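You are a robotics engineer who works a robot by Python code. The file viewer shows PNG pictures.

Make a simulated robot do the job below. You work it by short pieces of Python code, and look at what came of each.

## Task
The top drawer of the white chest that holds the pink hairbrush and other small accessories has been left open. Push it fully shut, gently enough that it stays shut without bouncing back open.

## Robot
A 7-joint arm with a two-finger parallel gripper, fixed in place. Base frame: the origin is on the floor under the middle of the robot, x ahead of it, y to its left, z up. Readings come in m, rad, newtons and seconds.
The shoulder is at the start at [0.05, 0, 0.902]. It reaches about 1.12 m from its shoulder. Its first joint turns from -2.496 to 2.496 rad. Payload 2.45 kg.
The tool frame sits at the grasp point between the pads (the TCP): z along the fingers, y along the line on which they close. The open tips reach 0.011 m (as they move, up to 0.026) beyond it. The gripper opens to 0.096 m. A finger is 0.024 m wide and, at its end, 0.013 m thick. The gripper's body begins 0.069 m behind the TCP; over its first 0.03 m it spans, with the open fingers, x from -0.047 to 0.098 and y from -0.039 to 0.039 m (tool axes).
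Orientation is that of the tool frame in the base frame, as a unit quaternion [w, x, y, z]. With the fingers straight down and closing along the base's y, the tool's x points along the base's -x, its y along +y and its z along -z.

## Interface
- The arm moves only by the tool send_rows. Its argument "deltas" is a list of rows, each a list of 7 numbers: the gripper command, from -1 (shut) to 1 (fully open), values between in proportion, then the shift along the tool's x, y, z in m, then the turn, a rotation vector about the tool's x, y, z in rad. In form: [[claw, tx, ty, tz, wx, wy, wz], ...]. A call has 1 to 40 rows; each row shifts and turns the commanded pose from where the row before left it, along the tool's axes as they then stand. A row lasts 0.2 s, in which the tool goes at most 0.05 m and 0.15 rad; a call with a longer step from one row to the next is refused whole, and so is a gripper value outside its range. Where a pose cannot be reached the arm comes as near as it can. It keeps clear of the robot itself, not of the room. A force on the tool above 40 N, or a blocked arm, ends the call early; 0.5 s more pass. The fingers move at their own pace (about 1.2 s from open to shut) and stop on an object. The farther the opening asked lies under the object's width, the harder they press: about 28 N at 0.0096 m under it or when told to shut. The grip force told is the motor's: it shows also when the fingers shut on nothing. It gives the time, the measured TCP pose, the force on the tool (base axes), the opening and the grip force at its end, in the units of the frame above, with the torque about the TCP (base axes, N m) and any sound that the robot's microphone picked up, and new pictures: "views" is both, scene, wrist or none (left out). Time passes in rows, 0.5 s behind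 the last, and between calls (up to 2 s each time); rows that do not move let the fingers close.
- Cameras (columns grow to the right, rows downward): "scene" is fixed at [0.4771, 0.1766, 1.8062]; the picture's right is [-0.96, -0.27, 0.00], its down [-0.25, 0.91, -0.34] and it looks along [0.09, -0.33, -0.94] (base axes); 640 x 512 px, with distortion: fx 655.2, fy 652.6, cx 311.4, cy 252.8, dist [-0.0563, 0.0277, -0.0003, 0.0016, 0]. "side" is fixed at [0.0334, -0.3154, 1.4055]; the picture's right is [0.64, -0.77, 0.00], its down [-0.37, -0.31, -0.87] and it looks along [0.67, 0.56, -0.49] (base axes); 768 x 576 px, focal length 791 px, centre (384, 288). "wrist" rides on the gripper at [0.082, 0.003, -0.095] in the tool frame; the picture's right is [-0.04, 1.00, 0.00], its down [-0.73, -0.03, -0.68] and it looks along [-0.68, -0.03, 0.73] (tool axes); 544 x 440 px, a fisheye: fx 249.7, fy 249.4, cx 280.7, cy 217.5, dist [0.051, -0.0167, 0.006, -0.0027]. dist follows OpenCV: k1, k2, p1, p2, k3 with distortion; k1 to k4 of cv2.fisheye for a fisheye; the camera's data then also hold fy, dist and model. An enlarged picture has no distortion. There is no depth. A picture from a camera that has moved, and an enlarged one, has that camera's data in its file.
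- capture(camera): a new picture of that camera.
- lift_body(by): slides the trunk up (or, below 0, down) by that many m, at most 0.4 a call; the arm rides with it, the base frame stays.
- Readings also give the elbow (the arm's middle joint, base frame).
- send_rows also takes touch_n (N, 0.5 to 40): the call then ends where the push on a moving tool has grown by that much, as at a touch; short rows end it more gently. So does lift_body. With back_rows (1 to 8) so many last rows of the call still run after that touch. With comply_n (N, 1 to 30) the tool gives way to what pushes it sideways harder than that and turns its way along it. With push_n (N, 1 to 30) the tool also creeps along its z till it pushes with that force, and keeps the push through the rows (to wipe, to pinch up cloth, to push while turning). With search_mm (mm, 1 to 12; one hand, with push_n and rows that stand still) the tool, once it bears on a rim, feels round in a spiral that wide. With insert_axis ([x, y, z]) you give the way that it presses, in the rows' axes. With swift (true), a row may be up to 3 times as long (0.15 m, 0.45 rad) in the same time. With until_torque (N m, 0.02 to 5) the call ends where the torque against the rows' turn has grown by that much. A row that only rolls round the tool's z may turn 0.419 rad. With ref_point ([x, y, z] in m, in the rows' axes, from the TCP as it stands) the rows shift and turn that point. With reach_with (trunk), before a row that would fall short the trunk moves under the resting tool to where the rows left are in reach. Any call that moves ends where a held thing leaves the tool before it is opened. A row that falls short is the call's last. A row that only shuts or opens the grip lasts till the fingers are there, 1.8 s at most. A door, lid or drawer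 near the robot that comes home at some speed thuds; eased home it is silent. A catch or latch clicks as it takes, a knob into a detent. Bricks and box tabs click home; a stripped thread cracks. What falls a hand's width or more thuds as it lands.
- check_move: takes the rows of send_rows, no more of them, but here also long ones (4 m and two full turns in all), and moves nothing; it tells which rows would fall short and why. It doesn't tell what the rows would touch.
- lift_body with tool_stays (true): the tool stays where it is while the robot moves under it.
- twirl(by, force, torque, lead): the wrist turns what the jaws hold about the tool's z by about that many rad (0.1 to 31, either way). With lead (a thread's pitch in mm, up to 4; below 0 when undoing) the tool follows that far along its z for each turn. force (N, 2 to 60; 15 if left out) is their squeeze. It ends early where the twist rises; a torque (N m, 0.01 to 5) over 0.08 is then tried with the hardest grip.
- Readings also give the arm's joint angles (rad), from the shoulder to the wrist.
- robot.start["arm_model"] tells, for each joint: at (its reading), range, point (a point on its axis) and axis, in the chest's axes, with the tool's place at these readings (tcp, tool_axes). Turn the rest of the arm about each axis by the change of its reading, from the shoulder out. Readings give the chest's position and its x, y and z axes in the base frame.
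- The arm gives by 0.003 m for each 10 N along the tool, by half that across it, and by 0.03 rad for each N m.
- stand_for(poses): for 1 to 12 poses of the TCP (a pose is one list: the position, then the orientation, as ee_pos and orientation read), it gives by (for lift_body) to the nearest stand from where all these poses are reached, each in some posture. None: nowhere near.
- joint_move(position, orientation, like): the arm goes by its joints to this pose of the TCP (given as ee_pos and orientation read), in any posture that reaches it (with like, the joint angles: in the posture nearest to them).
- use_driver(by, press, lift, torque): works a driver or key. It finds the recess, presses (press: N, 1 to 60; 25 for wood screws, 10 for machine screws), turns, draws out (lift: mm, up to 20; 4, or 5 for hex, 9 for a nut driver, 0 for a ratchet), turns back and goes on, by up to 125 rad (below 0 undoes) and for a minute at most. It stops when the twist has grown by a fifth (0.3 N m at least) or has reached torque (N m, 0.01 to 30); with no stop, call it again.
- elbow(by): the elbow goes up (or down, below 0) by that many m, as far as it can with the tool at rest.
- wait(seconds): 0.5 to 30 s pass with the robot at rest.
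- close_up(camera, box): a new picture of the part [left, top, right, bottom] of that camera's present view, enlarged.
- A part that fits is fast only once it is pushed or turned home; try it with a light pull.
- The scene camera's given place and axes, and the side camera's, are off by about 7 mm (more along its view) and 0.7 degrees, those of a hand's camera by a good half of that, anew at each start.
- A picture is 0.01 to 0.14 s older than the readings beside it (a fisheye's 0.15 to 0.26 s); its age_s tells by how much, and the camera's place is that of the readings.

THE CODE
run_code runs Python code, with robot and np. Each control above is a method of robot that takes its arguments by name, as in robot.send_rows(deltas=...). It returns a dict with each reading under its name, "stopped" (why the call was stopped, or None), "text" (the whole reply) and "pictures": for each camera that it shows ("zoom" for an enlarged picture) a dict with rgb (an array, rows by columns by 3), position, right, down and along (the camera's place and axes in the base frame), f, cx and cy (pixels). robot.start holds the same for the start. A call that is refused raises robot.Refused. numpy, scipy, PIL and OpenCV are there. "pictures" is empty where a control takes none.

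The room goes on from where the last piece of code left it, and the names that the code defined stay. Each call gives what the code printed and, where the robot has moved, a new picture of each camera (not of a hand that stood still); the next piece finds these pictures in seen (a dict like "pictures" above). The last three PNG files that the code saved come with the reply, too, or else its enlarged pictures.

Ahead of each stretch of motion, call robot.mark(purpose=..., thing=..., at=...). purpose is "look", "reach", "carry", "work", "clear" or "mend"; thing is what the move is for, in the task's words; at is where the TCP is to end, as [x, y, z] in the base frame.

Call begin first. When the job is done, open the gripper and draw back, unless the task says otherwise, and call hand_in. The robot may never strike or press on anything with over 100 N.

Request:
begin()

```text
The code runs in /workdir/runs/start0.
t: 0.0
ee_pos: [0.4117, 0.338, 1.1888]
orientation: [0.001, 0.0, 1.0, 0.0]
contact_force: [-0.1, -0.3, 0.3]
moment: [0.0, 0.01, 0.03]
width: 0.0961
grasp_force: 0.1
joint angles: [-0.833, 0.129, 0.047, 0.236, -0.087, 0.604, 0.777]
elbow: [0.2437, 0.1763, 1.4515]
trunk travel left (down, up): [-0.562, 0.078]
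chest position: [0.001, 0.0007, 0.9866]
chest axes: [[1.0, -0.0002, 0.0], [0.0002, 1.0, -0.0002], [0.0, 0.0002, 1.0]]
at 0 s; pictures: scene, wrist, side
```

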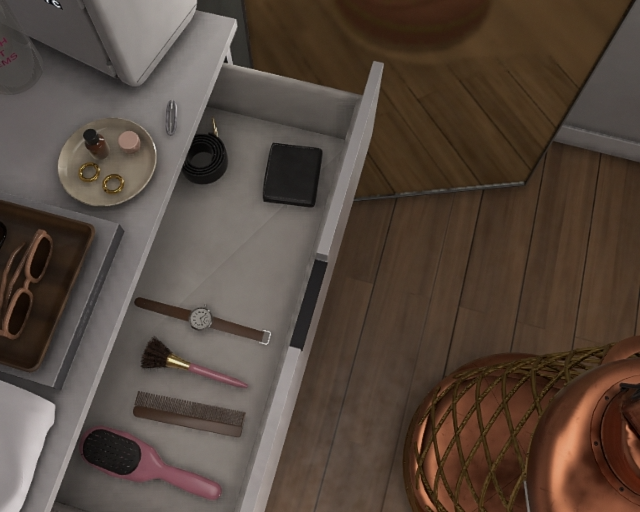

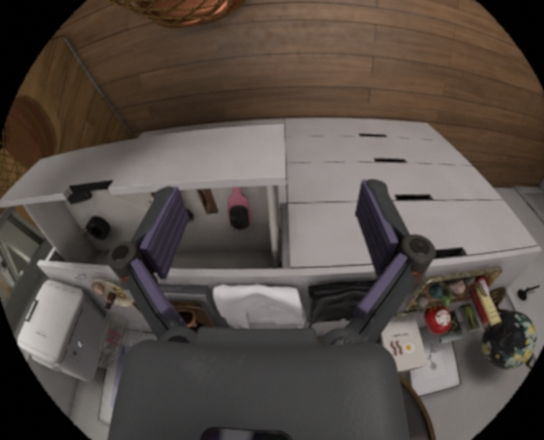

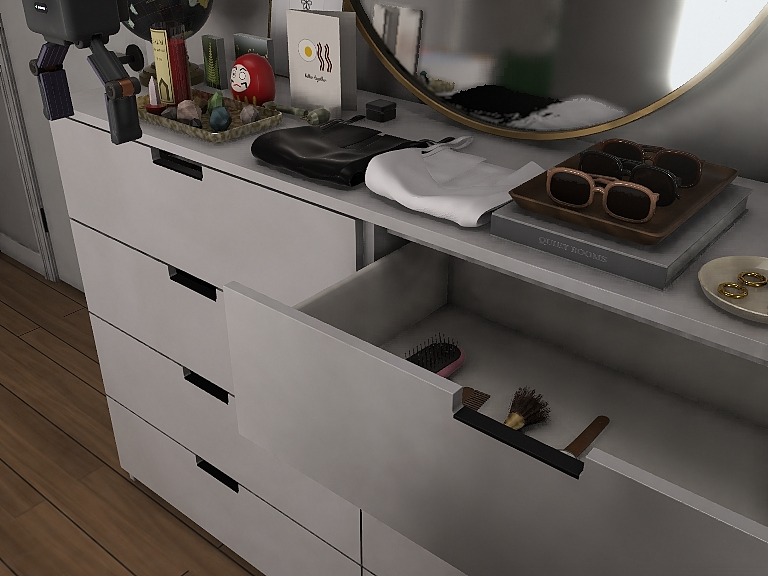

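```python
import numpy as np, cv2
from PIL import Image
S=robot.start
print(S.keys())
for k,v in S['pictures'].items():
    print(k,{a:b for a,b in v.items() if a!='rgb'}, v['rgb'].shape)
print(S['arm_model'])
for k,v in S['pictures'].items():
    Image.fromarray(v['rgb']).resize((v['rgb'].shape[1]*2,v['rgb'].shape[0]*2),Image.LANCZOS).save(f'{k}0.png')
```

```text
dict_keys(['stopped', 'text', 't', 'ee_pos', 'orientation', 'contact_force', 'moment', 'width', 'grasp_force', 'joint angles', 'elbow', 'trunk travel left (down, up)', 'chest position', 'chest axes', 'pictures', 'arm_model'])
scene {'position': array([0.4771, 0.1766, 1.8062]), 'right': array([-0.9627, -0.2705,  0.    ]), 'down': array([-0.2545,  0.9059, -0.3384]), 'along': array([ 0.0915, -0.3258, -0.941 ]), 'f': 655.2, 'cx': 311.4, 'cy': 252.8, 'fy': 652.6, 'dist': array([-0.0563,  0.0277, -0.0003,  0.0016,  0.    ]), 'model': 'radial', 'age_s': 0.113} (512, 640, 3)
wrist {'position': array([0.3277, 0.3411, 1.2839]), 'right': array([ 0.0422,  0.9991, -0.0011]), 'down': array([ 0.7337, -0.0302,  0.6788]), 'along': array([ 0.6783, -0.0294, -0.7343]), 'f': 249.7, 'cx': 280.7, 'cy': 217.5, 'fy': 249.4, 'dist': array([ 0.051 , -0.0167,  0.006 , -0.0027]), 'model': 'fisheye', 'age_s': 0.231} (440, 544, 3)
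side {'position': array([ 0.0334, -0.3154,  1.4055]), 'right': array([ 0.6366, -0.7712,  0.    ]), 'down': array([-0.3749, -0.3095, -0.8739]), 'along': array([ 0.6739,  0.5564, -0.4861]), 'f': 791.3, 'cx': 384.0, 'cy': 288.0, 'age_s': 0.121} (576, 768, 3)
{'at': [-0.83235, 0.1295, 0.04643, 0.23492, -0.08814, 0.60371, 0.77685], 'range': [[-2.46091, 2.46091], [-0.41888, 0.64577], [-0.62832, 0.62832], [-0.29671, 0.64577], [-2.86234, 2.86234], [-0.68068, 0.68068], [-3.00197, 3.00197]], 'point': [[0.05, -0.0002, -0.0849], [0.0681, 0.0196, 0.1366], [0.106, 0.0565, 0.2655], [0.2454, 0.1748, 0.4632], [0.2937, 0.2222, 0.4797], [0.4113, 0.3377, 0.4123], [0.4113, 0.3377, 0.3523]], 'axis': [[0.0, 0.0002, -1.0], [-2.2187, 2.0193, 0.0004], [1.2458, 1.3689, -0.7577], [-2.8509, 2.7846, 0.3436], [0.6932, 0.6804, 0.2379], [-2.1016, 2.1408, 0.0013], [-0.0005, 0.0002, -1.0]], 'slides': [False, False, False, False, False, False, False], 'tcp': [0.4112, 0.3377, 0.2007], 'tool_axes': [[-1.0, 0.0006, 0.0005], [0.0006, 1.0, 0.0002], [-0.0005, 0.0002, -1.0]]}
at 0 s; pictures: scene0.png, wrist0.png, side0.png
```

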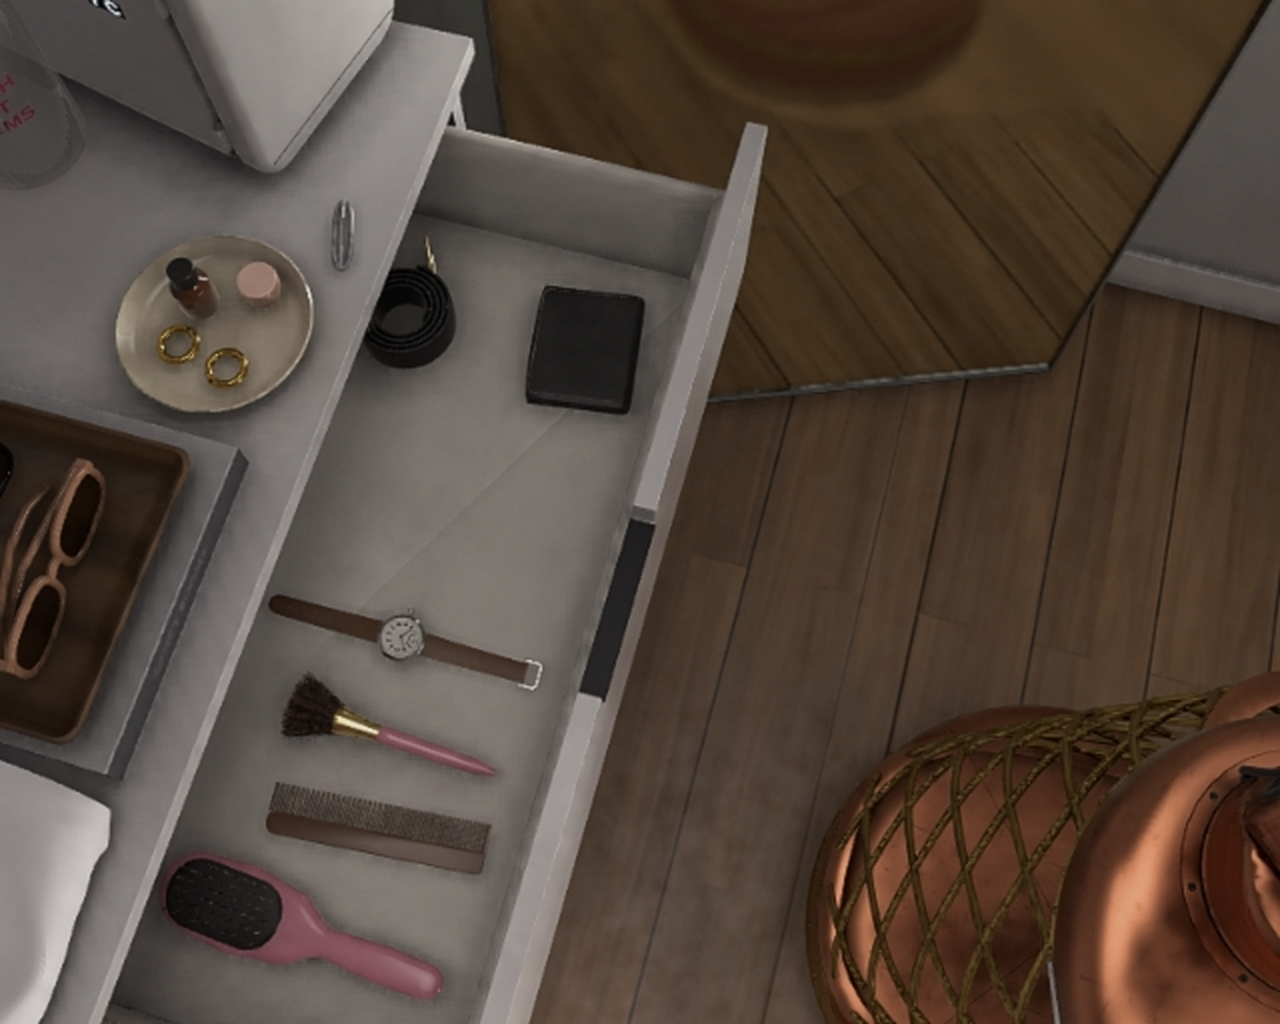

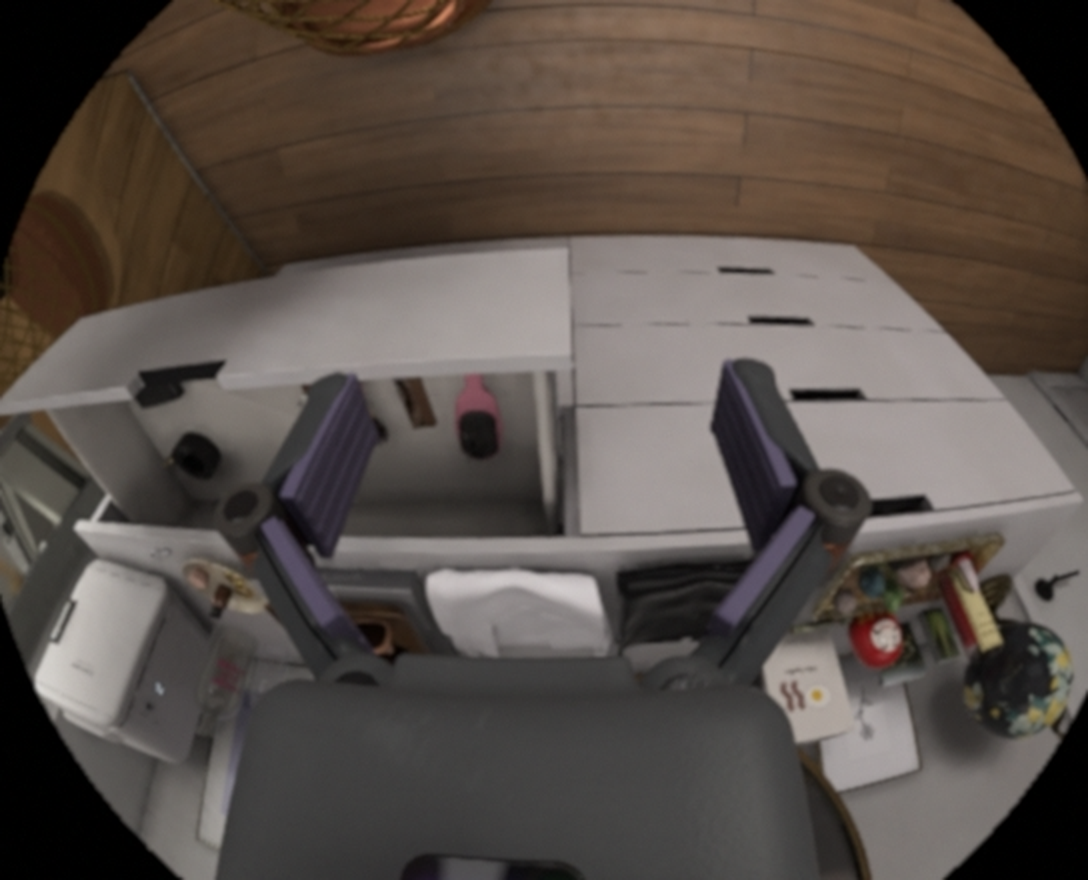

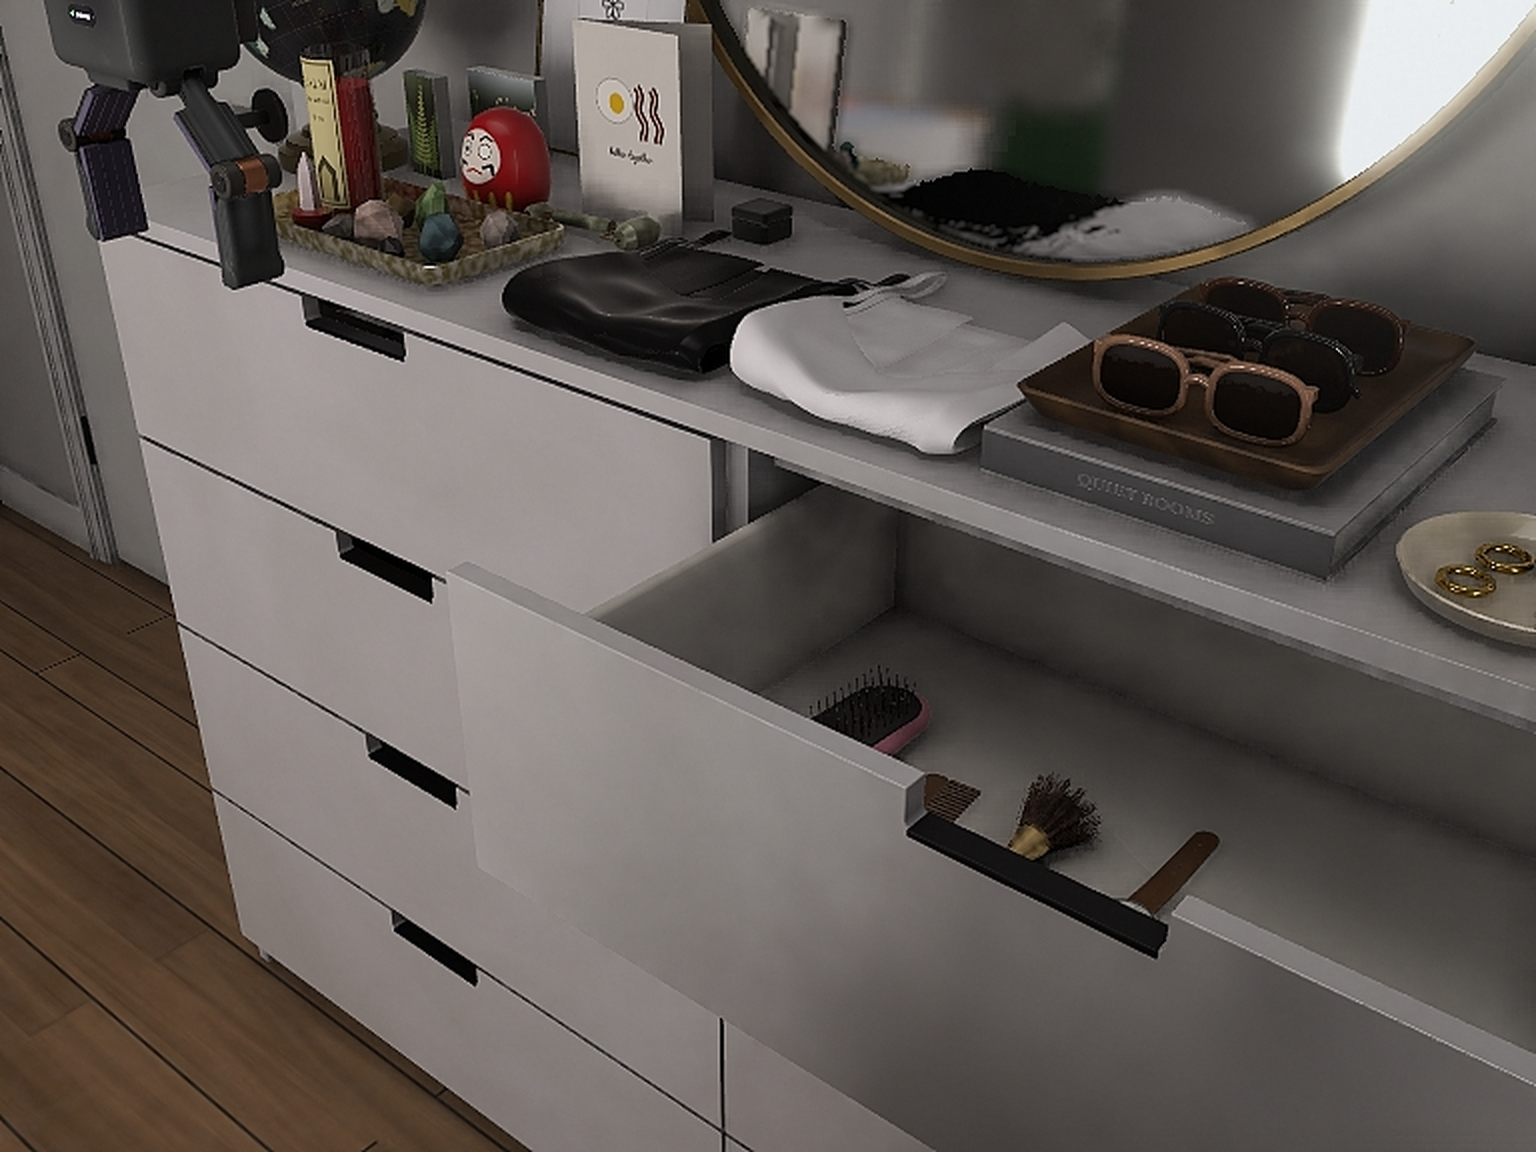

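```python
def ray(c,u,v):
    K=np.array([[c['f'],0,c['cx']],[0,c.get('fy',c['f']),c['cy']],[0,0,1.]])
    p=np.array([[[u,v]]],float)
    if c.get('model')=='fisheye': n=cv2.fisheye.undistortPoints(p,K,np.array(c['dist']))[0,0]
    elif c.get('dist') is not None: n=cv2.undistortPoints(p,K,np.array(c['dist']))[0,0]
    else: n=np.array([(u-c['cx'])/c['f'],(v-c['cy'])/c['f']])
    d=n[0]*np.array(c['right'])+n[1]*np.array(c['down'])+np.array(c['along'])
    return np.array(c['position']),d/np.linalg.norm(d)
def proj(c,P):
    P=np.atleast_2d(P)-np.array(c['position'])
    X=np.stack([P@c['right'],P@c['down'],P@c['along']],1)
    K=np.array([[c['f'],0,c['cx']],[0,c.get('fy',c['f']),c['cy']],[0,0,1.]])
    if c.get('model')=='fisheye': return cv2.fisheye.projectPoints(X[None],np.zeros(3),np.zeros(3),K,np.array(c['dist']))[0][0]
    return cv2.projectPoints(X,np.zeros(3),np.zeros(3),K,np.array(c['dist']) if c.get('dist') is not None else np.zeros(5))[0][:,0]
def tri(rs):
    A=np.zeros((3,3));b=np.zeros(3)
    for o,d in rs:
        M=np.eye(3)-np.outer(d,d);A+=M;b+=M@o
    p=np.linalg.solve(A,b)
    return p.round(4),[round(float(np.linalg.norm(np.cross(p-o,d))),4) for o,d in rs]
def hit(r,ax,val):
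    o,d=r; return (o+d*(val-o[ax])/d[ax]).round(4)
P=S['pictures'];sc,sd,wr=P['scene'],P['side'],P['wrist']
h=lambda c,u,v: ray(c,u/2-.25,v/2-.25)
print('notch L top front',tri([h(sc,602,700),h(sd,906,789),h(wr,222,378)]))
print('notch R top front',tri([h(sc,656,511),h(sd,1172,913),h(wr,128,388)]))
print('notch L top front',tri([h(sc,602,700),h(sd,906,789)]))
print('notch R top front',tri([h(sc,656,511),h(sd,1172,913)]))
print('front top L',tri([h(sd,447,571),h(wr,573,356)]))
print('front bot L',tri([h(sd,478,864),h(wr,568,249)]))
print('watch strap tip',tri([h(sc,269,603),h(sd,1215,834)]))
print('book corner',tri([h(sc,238,449),h(sd,1335,537)]))
print('book corner2',tri([h(sc,108,773),h(sd,984,427)]))
print('top corner R',tri([h(sc,472,39),h(wr,78,529)]))
z1=robot.close_up(camera='side',box=[420,360,620,510]);z2=robot.close_up(camera='scene',box=[240,230,390,370])
```

```text
notch L top front (array([0.5393, 0.018 , 0.9578]), [0.0031, 0.0015, 0.0042])
notch R top front (array([ 0.5394, -0.119 ,  0.9578]), [0.0025, 0.0013, 0.0034])
notch L top front (array([0.5366, 0.0168, 0.9581]), [0.0002, 0.0002])
notch R top front (array([ 0.537 , -0.1197,  0.9582]), [0.0, 0.0])
front top L (array([0.5381, 0.341 , 0.9626]), [0.003, 0.003])
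front bot L (array([0.5357, 0.3394, 0.7476]), [0.003, 0.003])
watch strap tip (array([ 0.8367, -0.0223,  0.7681]), [0.0007, 0.0007])
book corner (array([ 0.8108, -0.0694,  1.0092]), [0.0002, 0.0002])
book corner2 (array([0.8085, 0.1526, 1.0126]), [0.0, 0.0])
top corner R (array([ 0.7787, -0.4496,  0.9777]), [0.0033, 0.0033])
at 0 s; pictures: 002_zoom.png, 003_zoom.png
```

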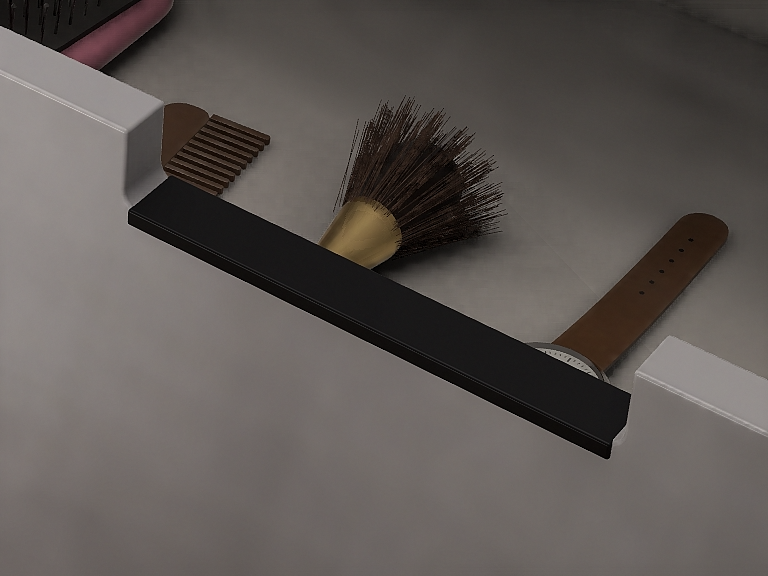

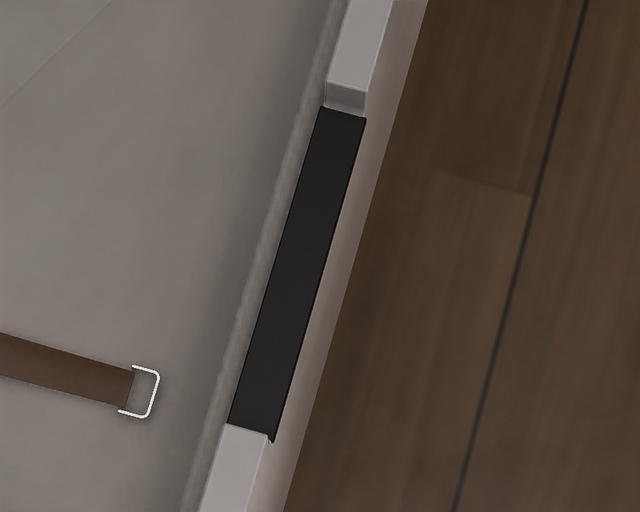

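```python
from scipy.spatial.transform import Rotation as Rot, Slerp
print('drawer top edge', [hit(h(sc,*p),2,0.958) for p in [(767,126),(656,511),(602,700),(514,1020)]])
print('drawer top edge side', [hit(h(sd,*p),2,0.958) for p in [(447,571),(906,789),(1172,913),(1530,1082)]])
print('shut top edge side', [hit(h(sd,*p),2,0.958) for p in [(711,439),(405,332),(303,297)]])
print('chest top edge scene', [hit(h(sc,*p),2,0.980) for p in [(472,39),(268,560),(105,1000)]])
print('chest top edge side', [hit(h(sd,*p),2,0.980) for p in [(1530,696),(1000,514),(720,417)]])
def Rof(q): return Rot.from_quat([q[1],q[2],q[3],q[0]])
def qof(R): x,y,z,w=R.as_quat(); return [w,x,y,z]
def tilt(deg,yaw=0):
    t=np.radians(deg); z=np.array([np.sin(t),0,-np.cos(t)]); y=np.array([0,1.,0])
    return Rot.from_euler('z',yaw,degrees=True)*Rot.from_matrix(np.stack([np.cross(y,z),y,z],1))
def rows_from(p0,R0,poses,claws):
    rows=[];p=np.array(p0,float);R=R0
    for (pn,Rn),c in zip(poses,claws):
        rows.append([float(c),*map(float,R.inv().apply(np.array(pn)-p)),*map(float,(R.inv()*Rn).as_rotvec())]);p=np.array(pn,float);R=Rn
    return rows
p0=np.array(S['ee_pos']);R0=Rof(S['orientation'])
for deg in (30,40,50,60,75):
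  for z in (0.89,):
    R1=tilt(deg)
    poses=[([0.46,0.1,1.03],Slerp([0,1],Rot.concatenate([R0,R1]))(0.6)),([0.48,-0.05,z],R1),([0.55,-0.05,z],R1),([0.65,-0.05,z],R1),([0.76,-0.05,z],R1)]
    r=robot.check_move(deltas=rows_from(p0,R0,poses,[-1]*5))
    print(deg,z,r['text'])
    print(robot.stand_for(poses=[[*p,*qof(R)] for p,R in poses])['text'])
```

```text
drawer top edge [array([ 0.5376, -0.4486,  0.958 ]), array([ 0.537 , -0.1197,  0.958 ]), array([0.5364, 0.0169, 0.958 ]), array([0.5336, 0.2216, 0.958 ])]
drawer top edge side [array([0.5391, 0.3462, 0.958 ]), array([0.5368, 0.0167, 0.958 ]), array([ 0.5372, -0.1196,  0.958 ]), array([ 0.5366, -0.2648,  0.958 ])]
shut top edge side [array([0.7789, 0.3515, 0.958 ]), array([0.7798, 0.6805, 0.958 ]), array([0.7791, 0.8148, 0.958 ])]
chest top edge scene [array([ 0.7752, -0.4498,  0.98  ]), array([ 0.7742, -0.0089,  0.98  ]), array([0.7711, 0.2782, 0.98  ])]
chest top edge side [array([ 0.767 , -0.1906,  0.98  ]), array([0.7701, 0.1141, 0.98  ]), array([0.7734, 0.338 , 0.98  ])]
30 0.89 would fall short: row 2 (row 2: joint 4 at its end (1 is at the shoulder); short by 0.062 m and 0.07 rad; another posture of the arm reaches the last pose; with reach_with the robot looks for a place from which the rows are in reach)
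by: -0.1
40 0.89 would fall short: row 2, 3 (row 2: joint 4 at its end (1 is at the shoulder); short by 0.132 m and 0.192 rad; another posture of the arm reaches the last pose; with reach_with the robot looks for a place from which the rows are in reach)
by: -0.2
50 0.89 would fall short: row 2, 3, 4 (row 2: joint 4 at its end (1 is at the shoulder); short by 0.172 m and 0.297 rad; another posture of the arm reaches the last pose; with reach_with the robot looks for a place from which the rows are in reach)
by: -0.3
60 0.89 would fall short: row 2, 3, 4, 5 (row 2: joint 4 at its end (1 is at the shoulder); short by 0.204 m and 0.419 rad; another posture of the arm reaches the last pose; with reach_with the robot looks for a place from which the rows are in reach)
by: None
75 0.89 would fall short: row 1, 2, 3, 4, 5 (row 1: joint 4 at its end (1 is at the shoulder); short by 0.032 m and 0.087 rad; another posture of the arm reaches the last pose; with reach_with the robot looks for a place from which the rows are in reach)
by: None
at 0 s; pictures: scene, wrist, side
```

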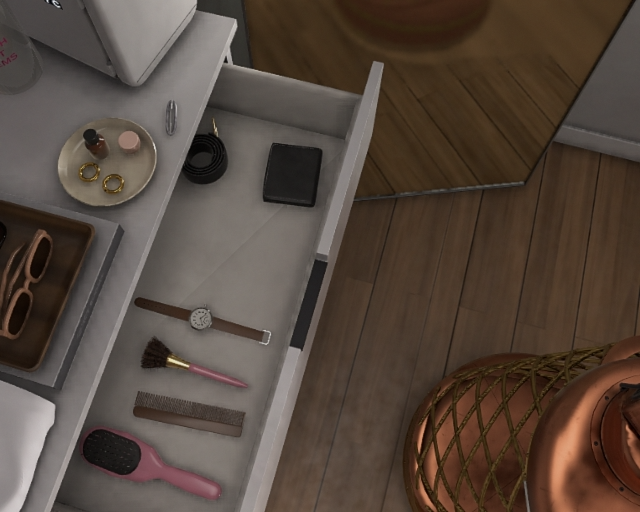

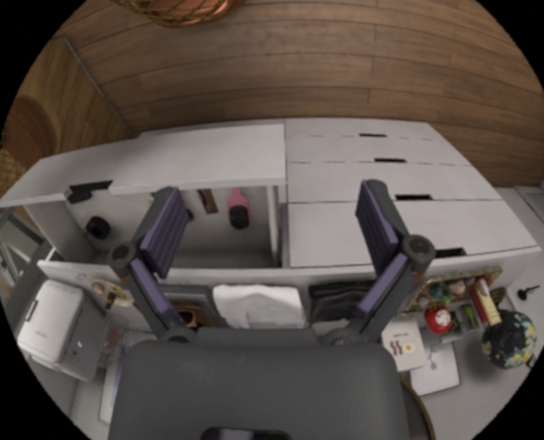

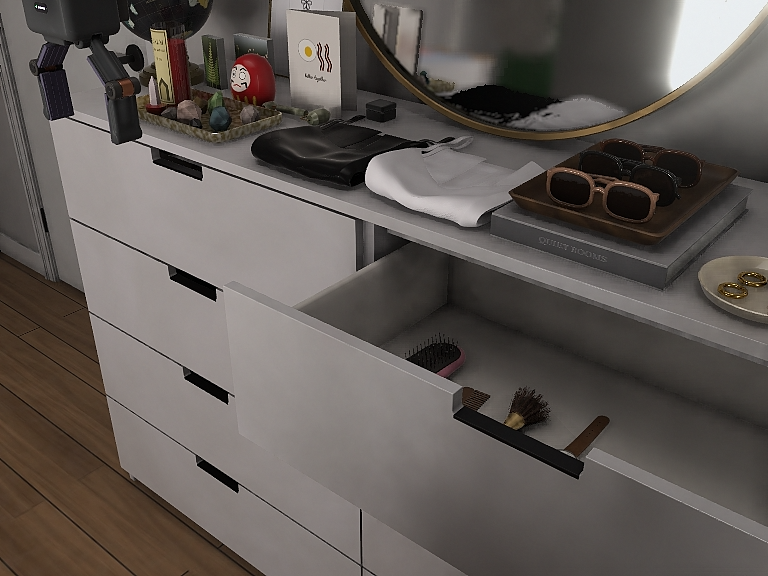

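```python
for deg in (15,20,25,30):
  for x,z in ((0.495,0.92),(0.48,0.92)):
    R1=tilt(deg)
    poses=[([0.46,0.1,1.03],Slerp([0,1],Rot.concatenate([R0,R1]))(0.6)),([x,-0.05,z],R1),([0.55,-0.05,z],R1),([0.65,-0.05,z],tilt(30)),([0.76,-0.05,z],tilt(40))]
    r=robot.check_move(deltas=rows_from(p0,R0,poses,[-1]*5))
    print(deg,x,z,r['text'])
print('lip bottom',hit(ray(z1['pictures']['zoom'],129,222),0,0.535),hit(ray(z1['pictures']['zoom'],609,459),0,0.535))
print('front bottom',hit(h(sd,478,864),0,0.537),hit(h(sd,930,1148),0,0.537))
z3=robot.close_up(camera='side',box=[0,0,220,165]);z4=robot.close_up(camera='side',box=[280,190,560,400]);z5=robot.close_up(camera='scene',box=[150,20,400,220])
```

```text
15 0.495 0.92 every row is in reach
15 0.48 0.92 every row is in reach
20 0.495 0.92 every row is in reach
20 0.48 0.92 every row is in reach
25 0.495 0.92 every row is in reach
25 0.48 0.92 every row is in reach
30 0.495 0.92 every row is in reach
30 0.48 0.92 would fall short: row 2 (row 2: joint 4 at its end (1 is at the shoulder); short by 0.04 m and 0.052 rad; another posture of the arm reaches the last pose; with reach_with the robot looks for a place from which the rows are in reach)
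lip bottom [0.535  0.0132 0.9331] [ 0.535  -0.1175  0.9324]
front bottom [0.537  0.3456 0.7413] [ 0.537  -0.01    0.7365]
at 0 s; pictures: scene, wrist, side, 023_zoom.png, 024_zoom.png, 025_zoom.png
```

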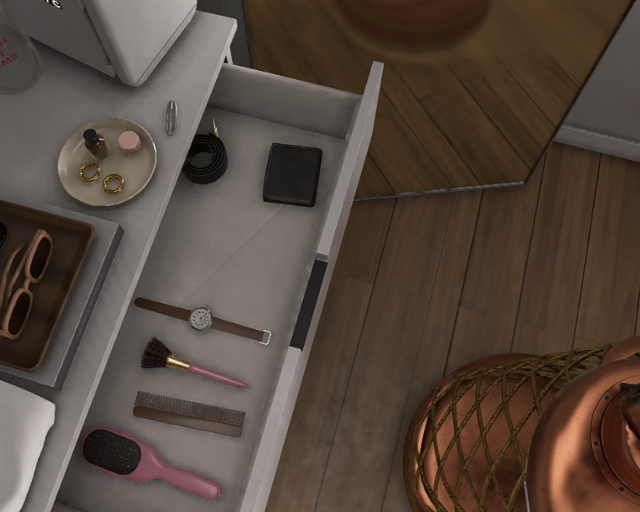

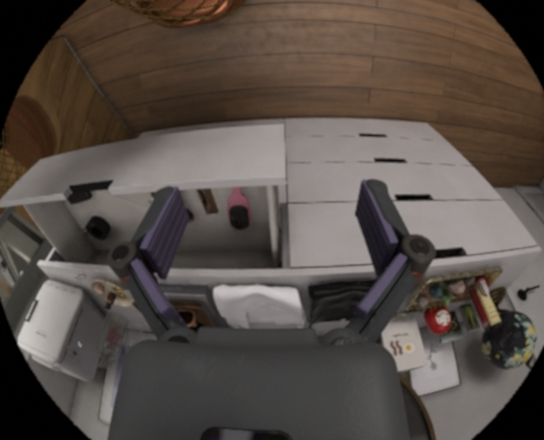

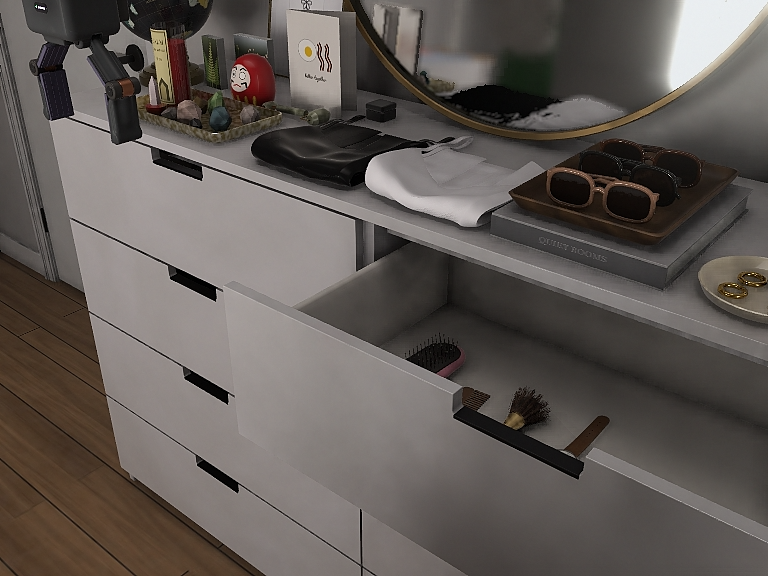

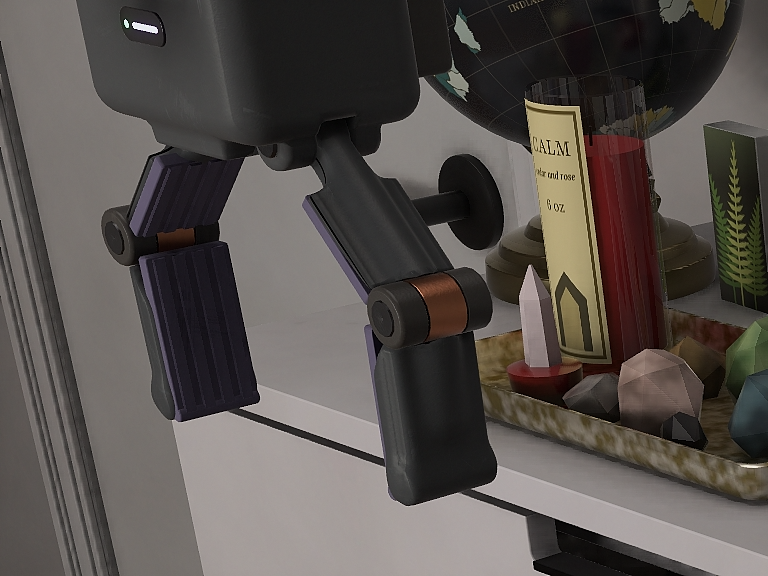

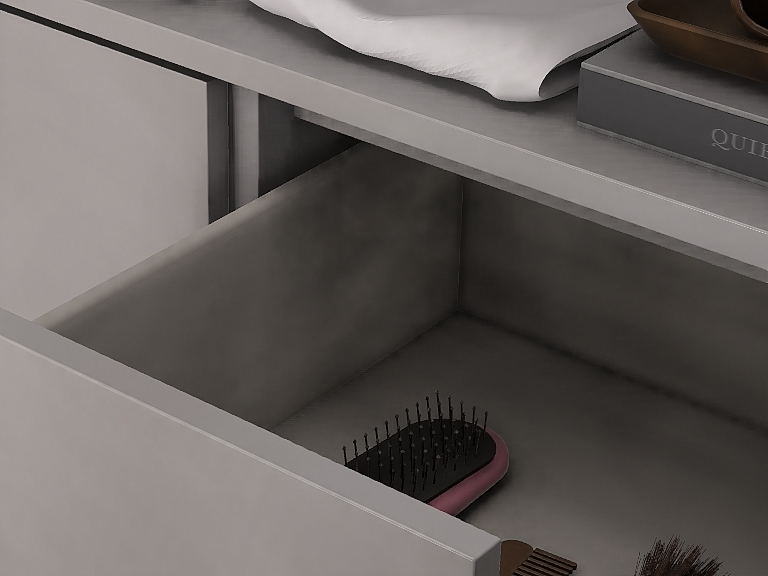

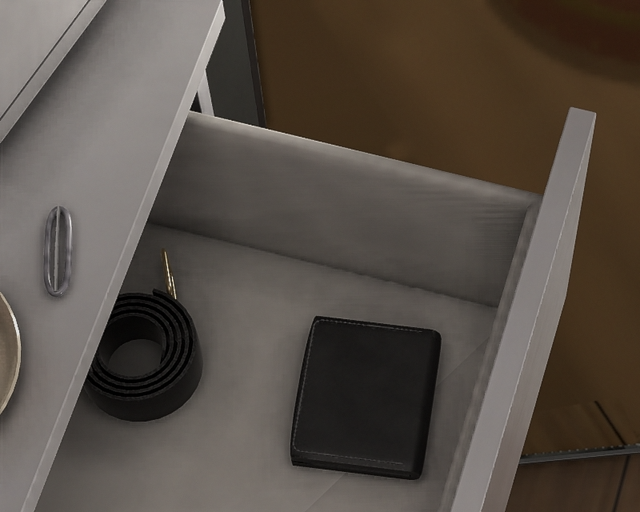

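```python
goal=np.array([0.492,-0.05,0.925]);R1=tilt(25)
B=[p0,np.array([0.46,0.17,1.15]),np.array([0.482,-0.05,1.06]),goal]
n=20
ts=np.arange(1,n+1)/n; ss=3*ts**2-2*ts**3
sl=Slerp([0,1],Rot.concatenate([R0,R1]))
bez=lambda s:(1-s)**3*B[0]+3*s*(1-s)**2*B[1]+3*s*s*(1-s)*B[2]+s**3*B[3]
poses=[(bez(s),sl(s)) for s in ss]
rows=rows_from(p0,R0,poses,[-1]*n)
print(max(np.linalg.norm(r[1:4]) for r in rows))
c=robot.check_move(deltas=rows);print(c['text'])
if c['text'].startswith('every row'):
    robot.mark(purpose='reach',thing='top drawer of the white chest',at=goal.tolist())
    r=robot.send_rows(deltas=rows);print(r['text'])
```

```text
0.04104851992270689
every row is in reach
t: 4.3
ee_pos: [0.4913, -0.0494, 0.9239]
orientation: [0.214, -0.002, 0.977, 0.001]
contact_force: [0.1, -1.0, -0.3]
moment: [0.0, -0.03, 0.01]
width: 0.0
grasp_force: 18.1
joint angles: [0.154, 0.065, 0.065, 0.618, -0.616, 0.023, 0.398]
elbow: [0.2769, -0.0568, 1.3568]
joints allow a turn about the tool's z of: [4.363, -4.014]
trunk travel left (down, up): [-0.562, 0.078]
chest position: [-0.0008, 0.0003, 0.9875]
chest axes: [[1.0, 0.0, -0.0001], [0.0, 1.0, -0.0001], [0.0001, 0.0001, 1.0]]
at 4 s; pictures: scene, wrist, side
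```

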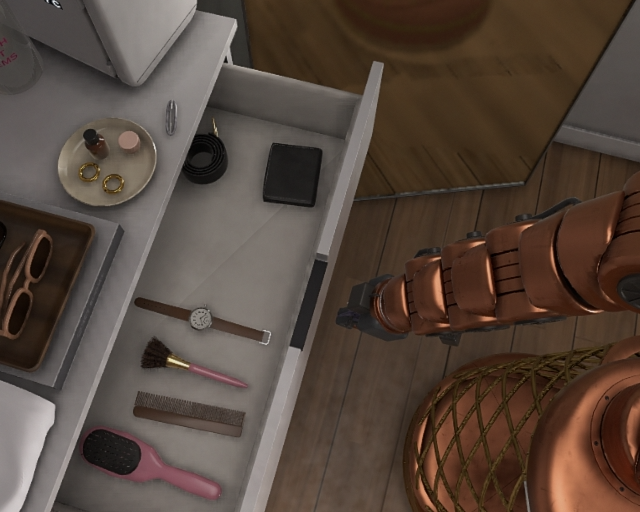

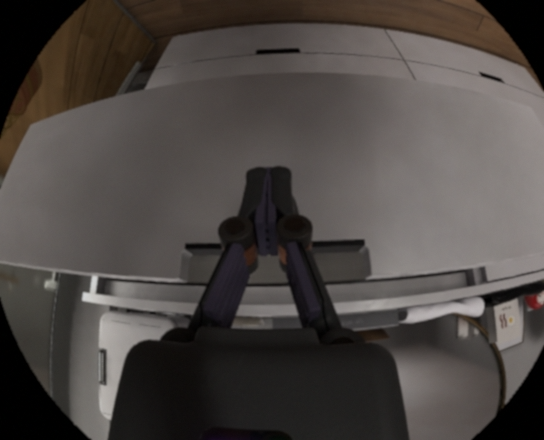

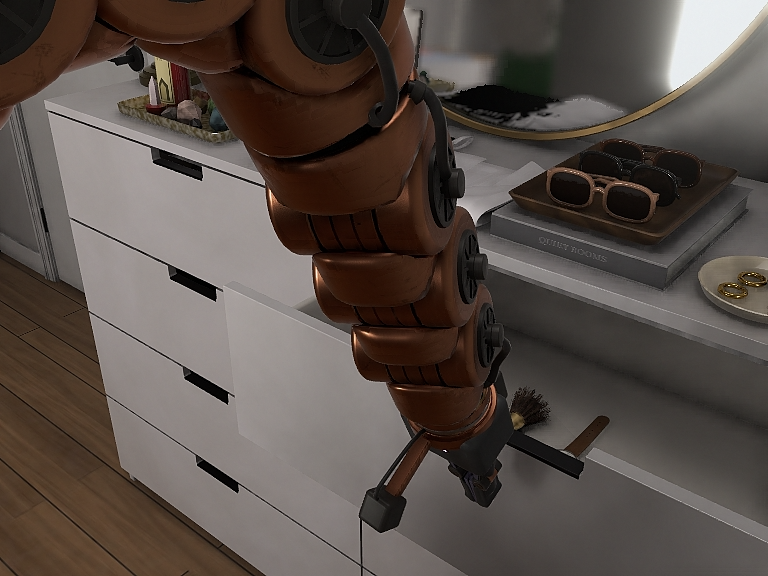

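```python
tipo=np.array([-0.012,0,0.026])
pc=np.array(r['ee_pos']);Rc=Rof(r['orientation'])
tip0=pc+Rc.apply(tipo);print(tip0)
n=40
xs=np.linspace(tip0[0],0.757,n+1)[1:]
poses=[]
for x in xs:
    s=np.clip((x-0.54)/(0.74-0.54),0,1);R=tilt(25+15*(3*s*s-2*s**3))
    poses.append((np.array([x,-0.05,tip0[2]])-R.apply(tipo),R))
rows=rows_from(pc,Rc,poses,[-1]*n)
c=robot.check_move(deltas=rows);print(c['text'],poses[-1][0])
if c['text'].startswith('every row'):
    robot.mark(purpose='work',thing='top drawer of the white chest',at=poses[-1][0].tolist())
    r=robot.send_rows(deltas=rows,touch_n=20);print(r['text'])
    print('tip',np.array(r['ee_pos'])+Rof(r['orientation']).apply(tipo))
```

```text
[ 0.51306953 -0.04928522  0.90529692]
every row is in reach [ 0.73109499 -0.05        0.91750063]
t: 14.3
ee_pos: [0.7302, -0.0527, 0.9183]
orientation: [0.341, 0.002, 0.94, -0.002]
contact_force: [-1.2, 0.0, -0.6]
moment: [0.01, 0.01, -0.02]
width: 0.0
grasp_force: 18.3
joint angles: [0.035, 0.223, 0.091, 0.438, -0.576, 0.01, 0.374]
elbow: [0.4174, -0.0545, 1.2844]
joints allow a turn about the tool's z of: [4.538, -4.014]
trunk travel left (down, up): [-0.562, 0.078]
chest position: [-0.0009, 0.0003, 0.9875]
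chest axes: [[1.0, 0.0, 0.0], [0.0, 1.0, -0.0001], [0.0, 0.0001, 1.0]]
tip [ 0.75607857 -0.05286199  0.9060414 ]
at 14 s; pictures: scene, wrist, side
```

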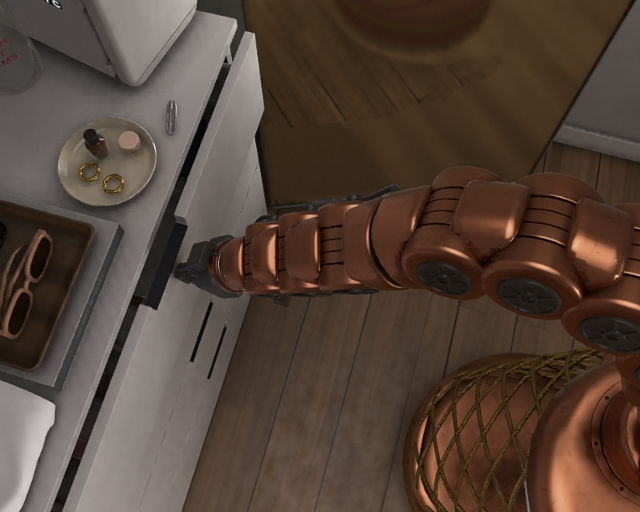

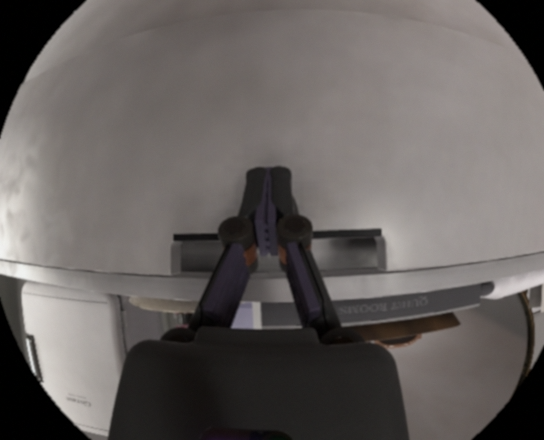

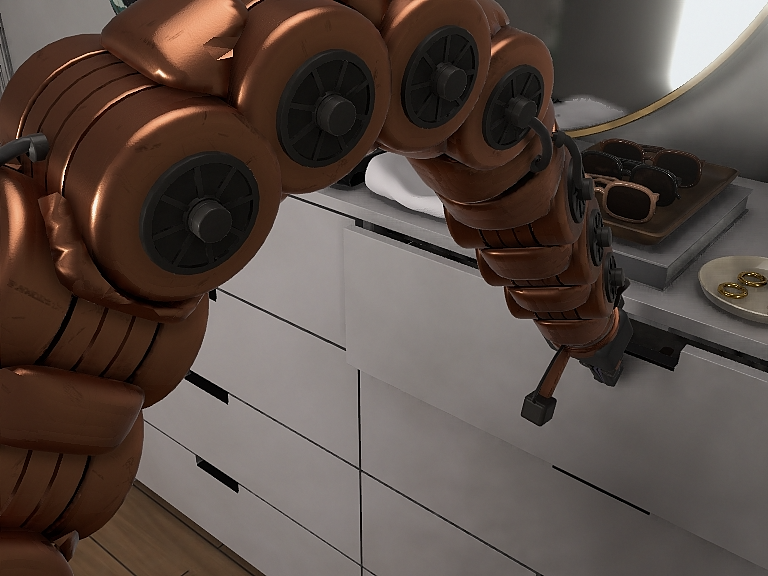

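```python
print('front now',hit(ray(sd,344,229),2,0.958),hit(ray(sc,254,34),2,0.958))
pc,Rc=poses[-1]
steps=[0.0025]*6+[0.0015]*14
ps=[(pc+np.array([d,0,0]),Rc) for d in np.cumsum(steps)]
rows=rows_from(pc,Rc,ps,[-1]*len(ps))
robot.mark(purpose='work',thing='top drawer of the white chest',at=(pc+np.array([0.025,0,0])).tolist())
r=robot.send_rows(deltas=rows,touch_n=8);print(r['text'])
print('tip',np.array(r['ee_pos'])+Rof(r['orientation']).apply(tipo))
z4=robot.close_up(camera='side',box=[260,190,520,385]);z5=robot.close_up(camera='scene',box=[150,0,310,128])
```

```text
front now [0.7453 0.3421 0.958 ] [ 0.7463 -0.4467  0.958 ]
t: 18.7
ee_pos: [0.7598, -0.0528, 0.9181]
orientation: [0.341, 0.001, 0.94, -0.001]
contact_force: [-0.2, -0.7, 0.3]
moment: [-0.01, -0.02, 0.01]
width: 0.0
grasp_force: 18.2
joint angles: [-0.035, 0.246, 0.15, 0.4, -0.597, 0.038, 0.323]
elbow: [0.4333, -0.059, 1.2711]
joints allow a turn about the tool's z of: [4.014, -3.665]
trunk travel left (down, up): [-0.563, 0.077]
chest position: [-0.0009, 0.0003, 0.9875]
chest axes: [[1.0, 0.0002, 0.0], [-0.0002, 1.0, -0.0001], [0.0, 0.0001, 1.0]]
heard: click
stopped in row 20: the force on the tool changed by as much as was asked; the commanded pose now lies on the row's line, as far along as the tool got
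tip [ 0.78567888 -0.052881    0.90584126]
at 19 s; pictures: scene, wrist, side, 034_zoom.png, 035_zoom.png
```

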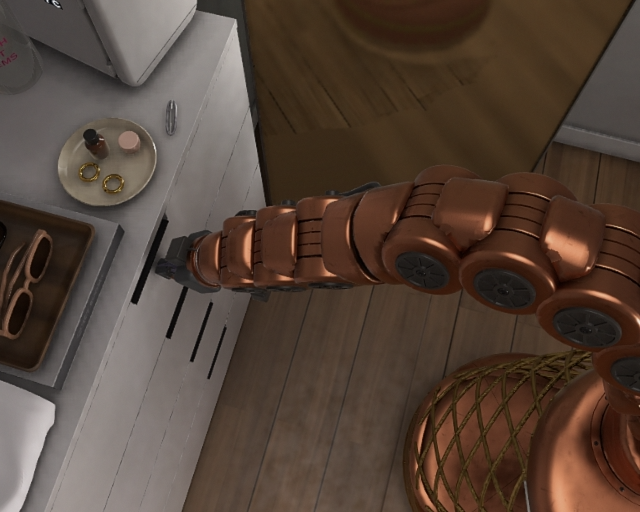

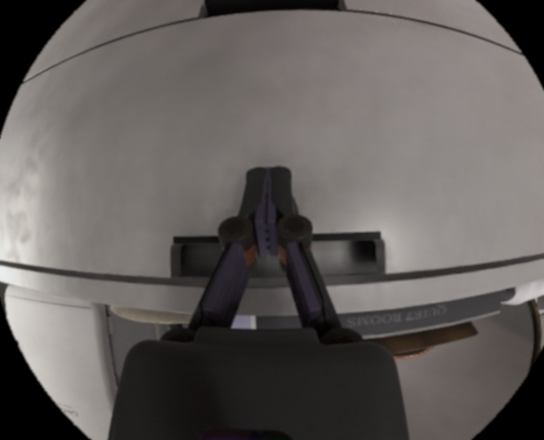

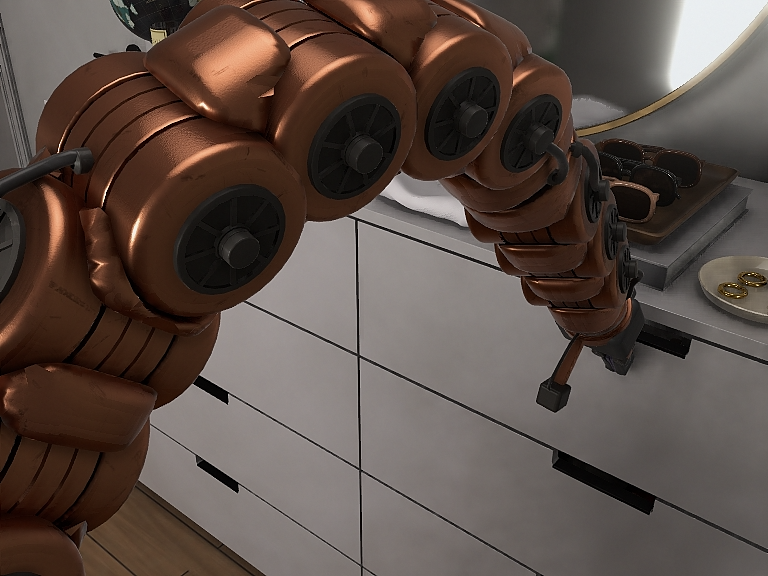

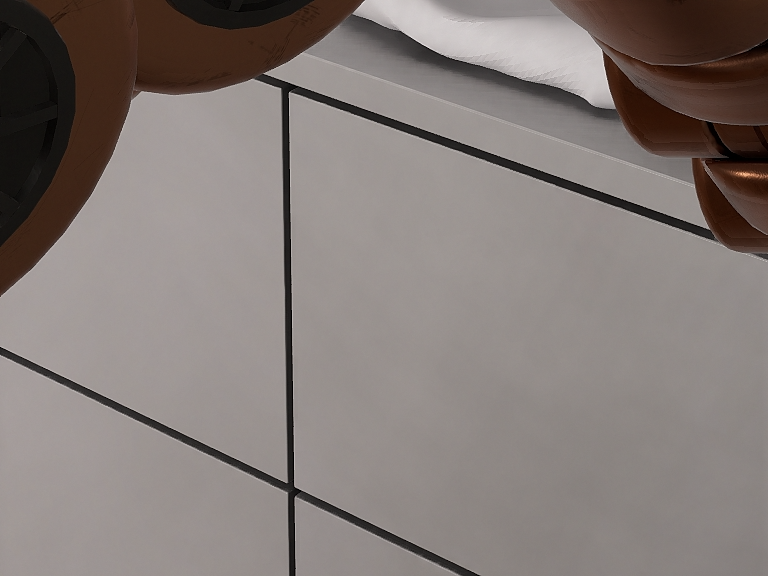

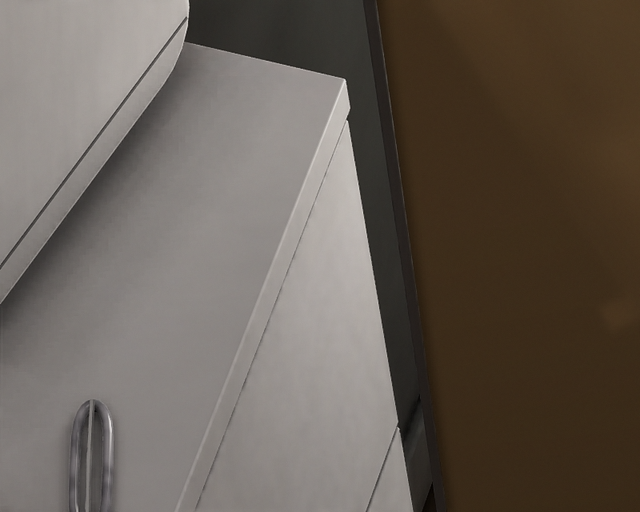

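```python
pc=np.array(r['ee_pos']);Rc=Rof(r['orientation'])
n=9;ts=np.arange(1,n+1)/n;ss=3*ts**2-2*ts**3
ps=[(pc+np.array([-0.13*s,0,0.06*s**1.5]),Rc) for s in ss]
rows=rows_from(pc,Rc,ps,[-1,-1]+[1]*(n-2))
c=robot.check_move(deltas=rows);print(c['text'])
if c['text'].startswith('every row'):
    robot.mark(purpose='clear',thing='top drawer of the white chest',at=ps[-1][0].tolist())
    r=robot.send_rows(deltas=rows);print(r['text'])
z4=robot.close_up(camera='side',box=[560,280,768,436]);z5=robot.close_up(camera='scene',box=[150,0,310,128])
```

```text
every row is in reach
t: 21.0
ee_pos: [0.6314, -0.0511, 0.9757]
orientation: [0.345, 0.002, 0.939, -0.003]
contact_force: [-0.1, 0.5, 0.0]
moment: [-0.03, 0.06, 0.01]
width: 0.096
grasp_force: 0.0
joint angles: [0.11, 0.113, 0.035, 0.538, -0.525, -0.017, 0.384]
elbow: [0.3294, -0.0468, 1.351]
joints allow a turn about the tool's z of: [5.061, -4.887]
trunk travel left (down, up): [-0.563, 0.077]
chest position: [-0.0009, 0.0003, 0.9875]
chest axes: [[1.0, 0.0, 0.0], [0.0, 1.0, -0.0001], [0.0, 0.0001, 1.0]]
at 21 s; pictures: scene, wrist, side, 039_zoom.png, 040_zoom.png
```

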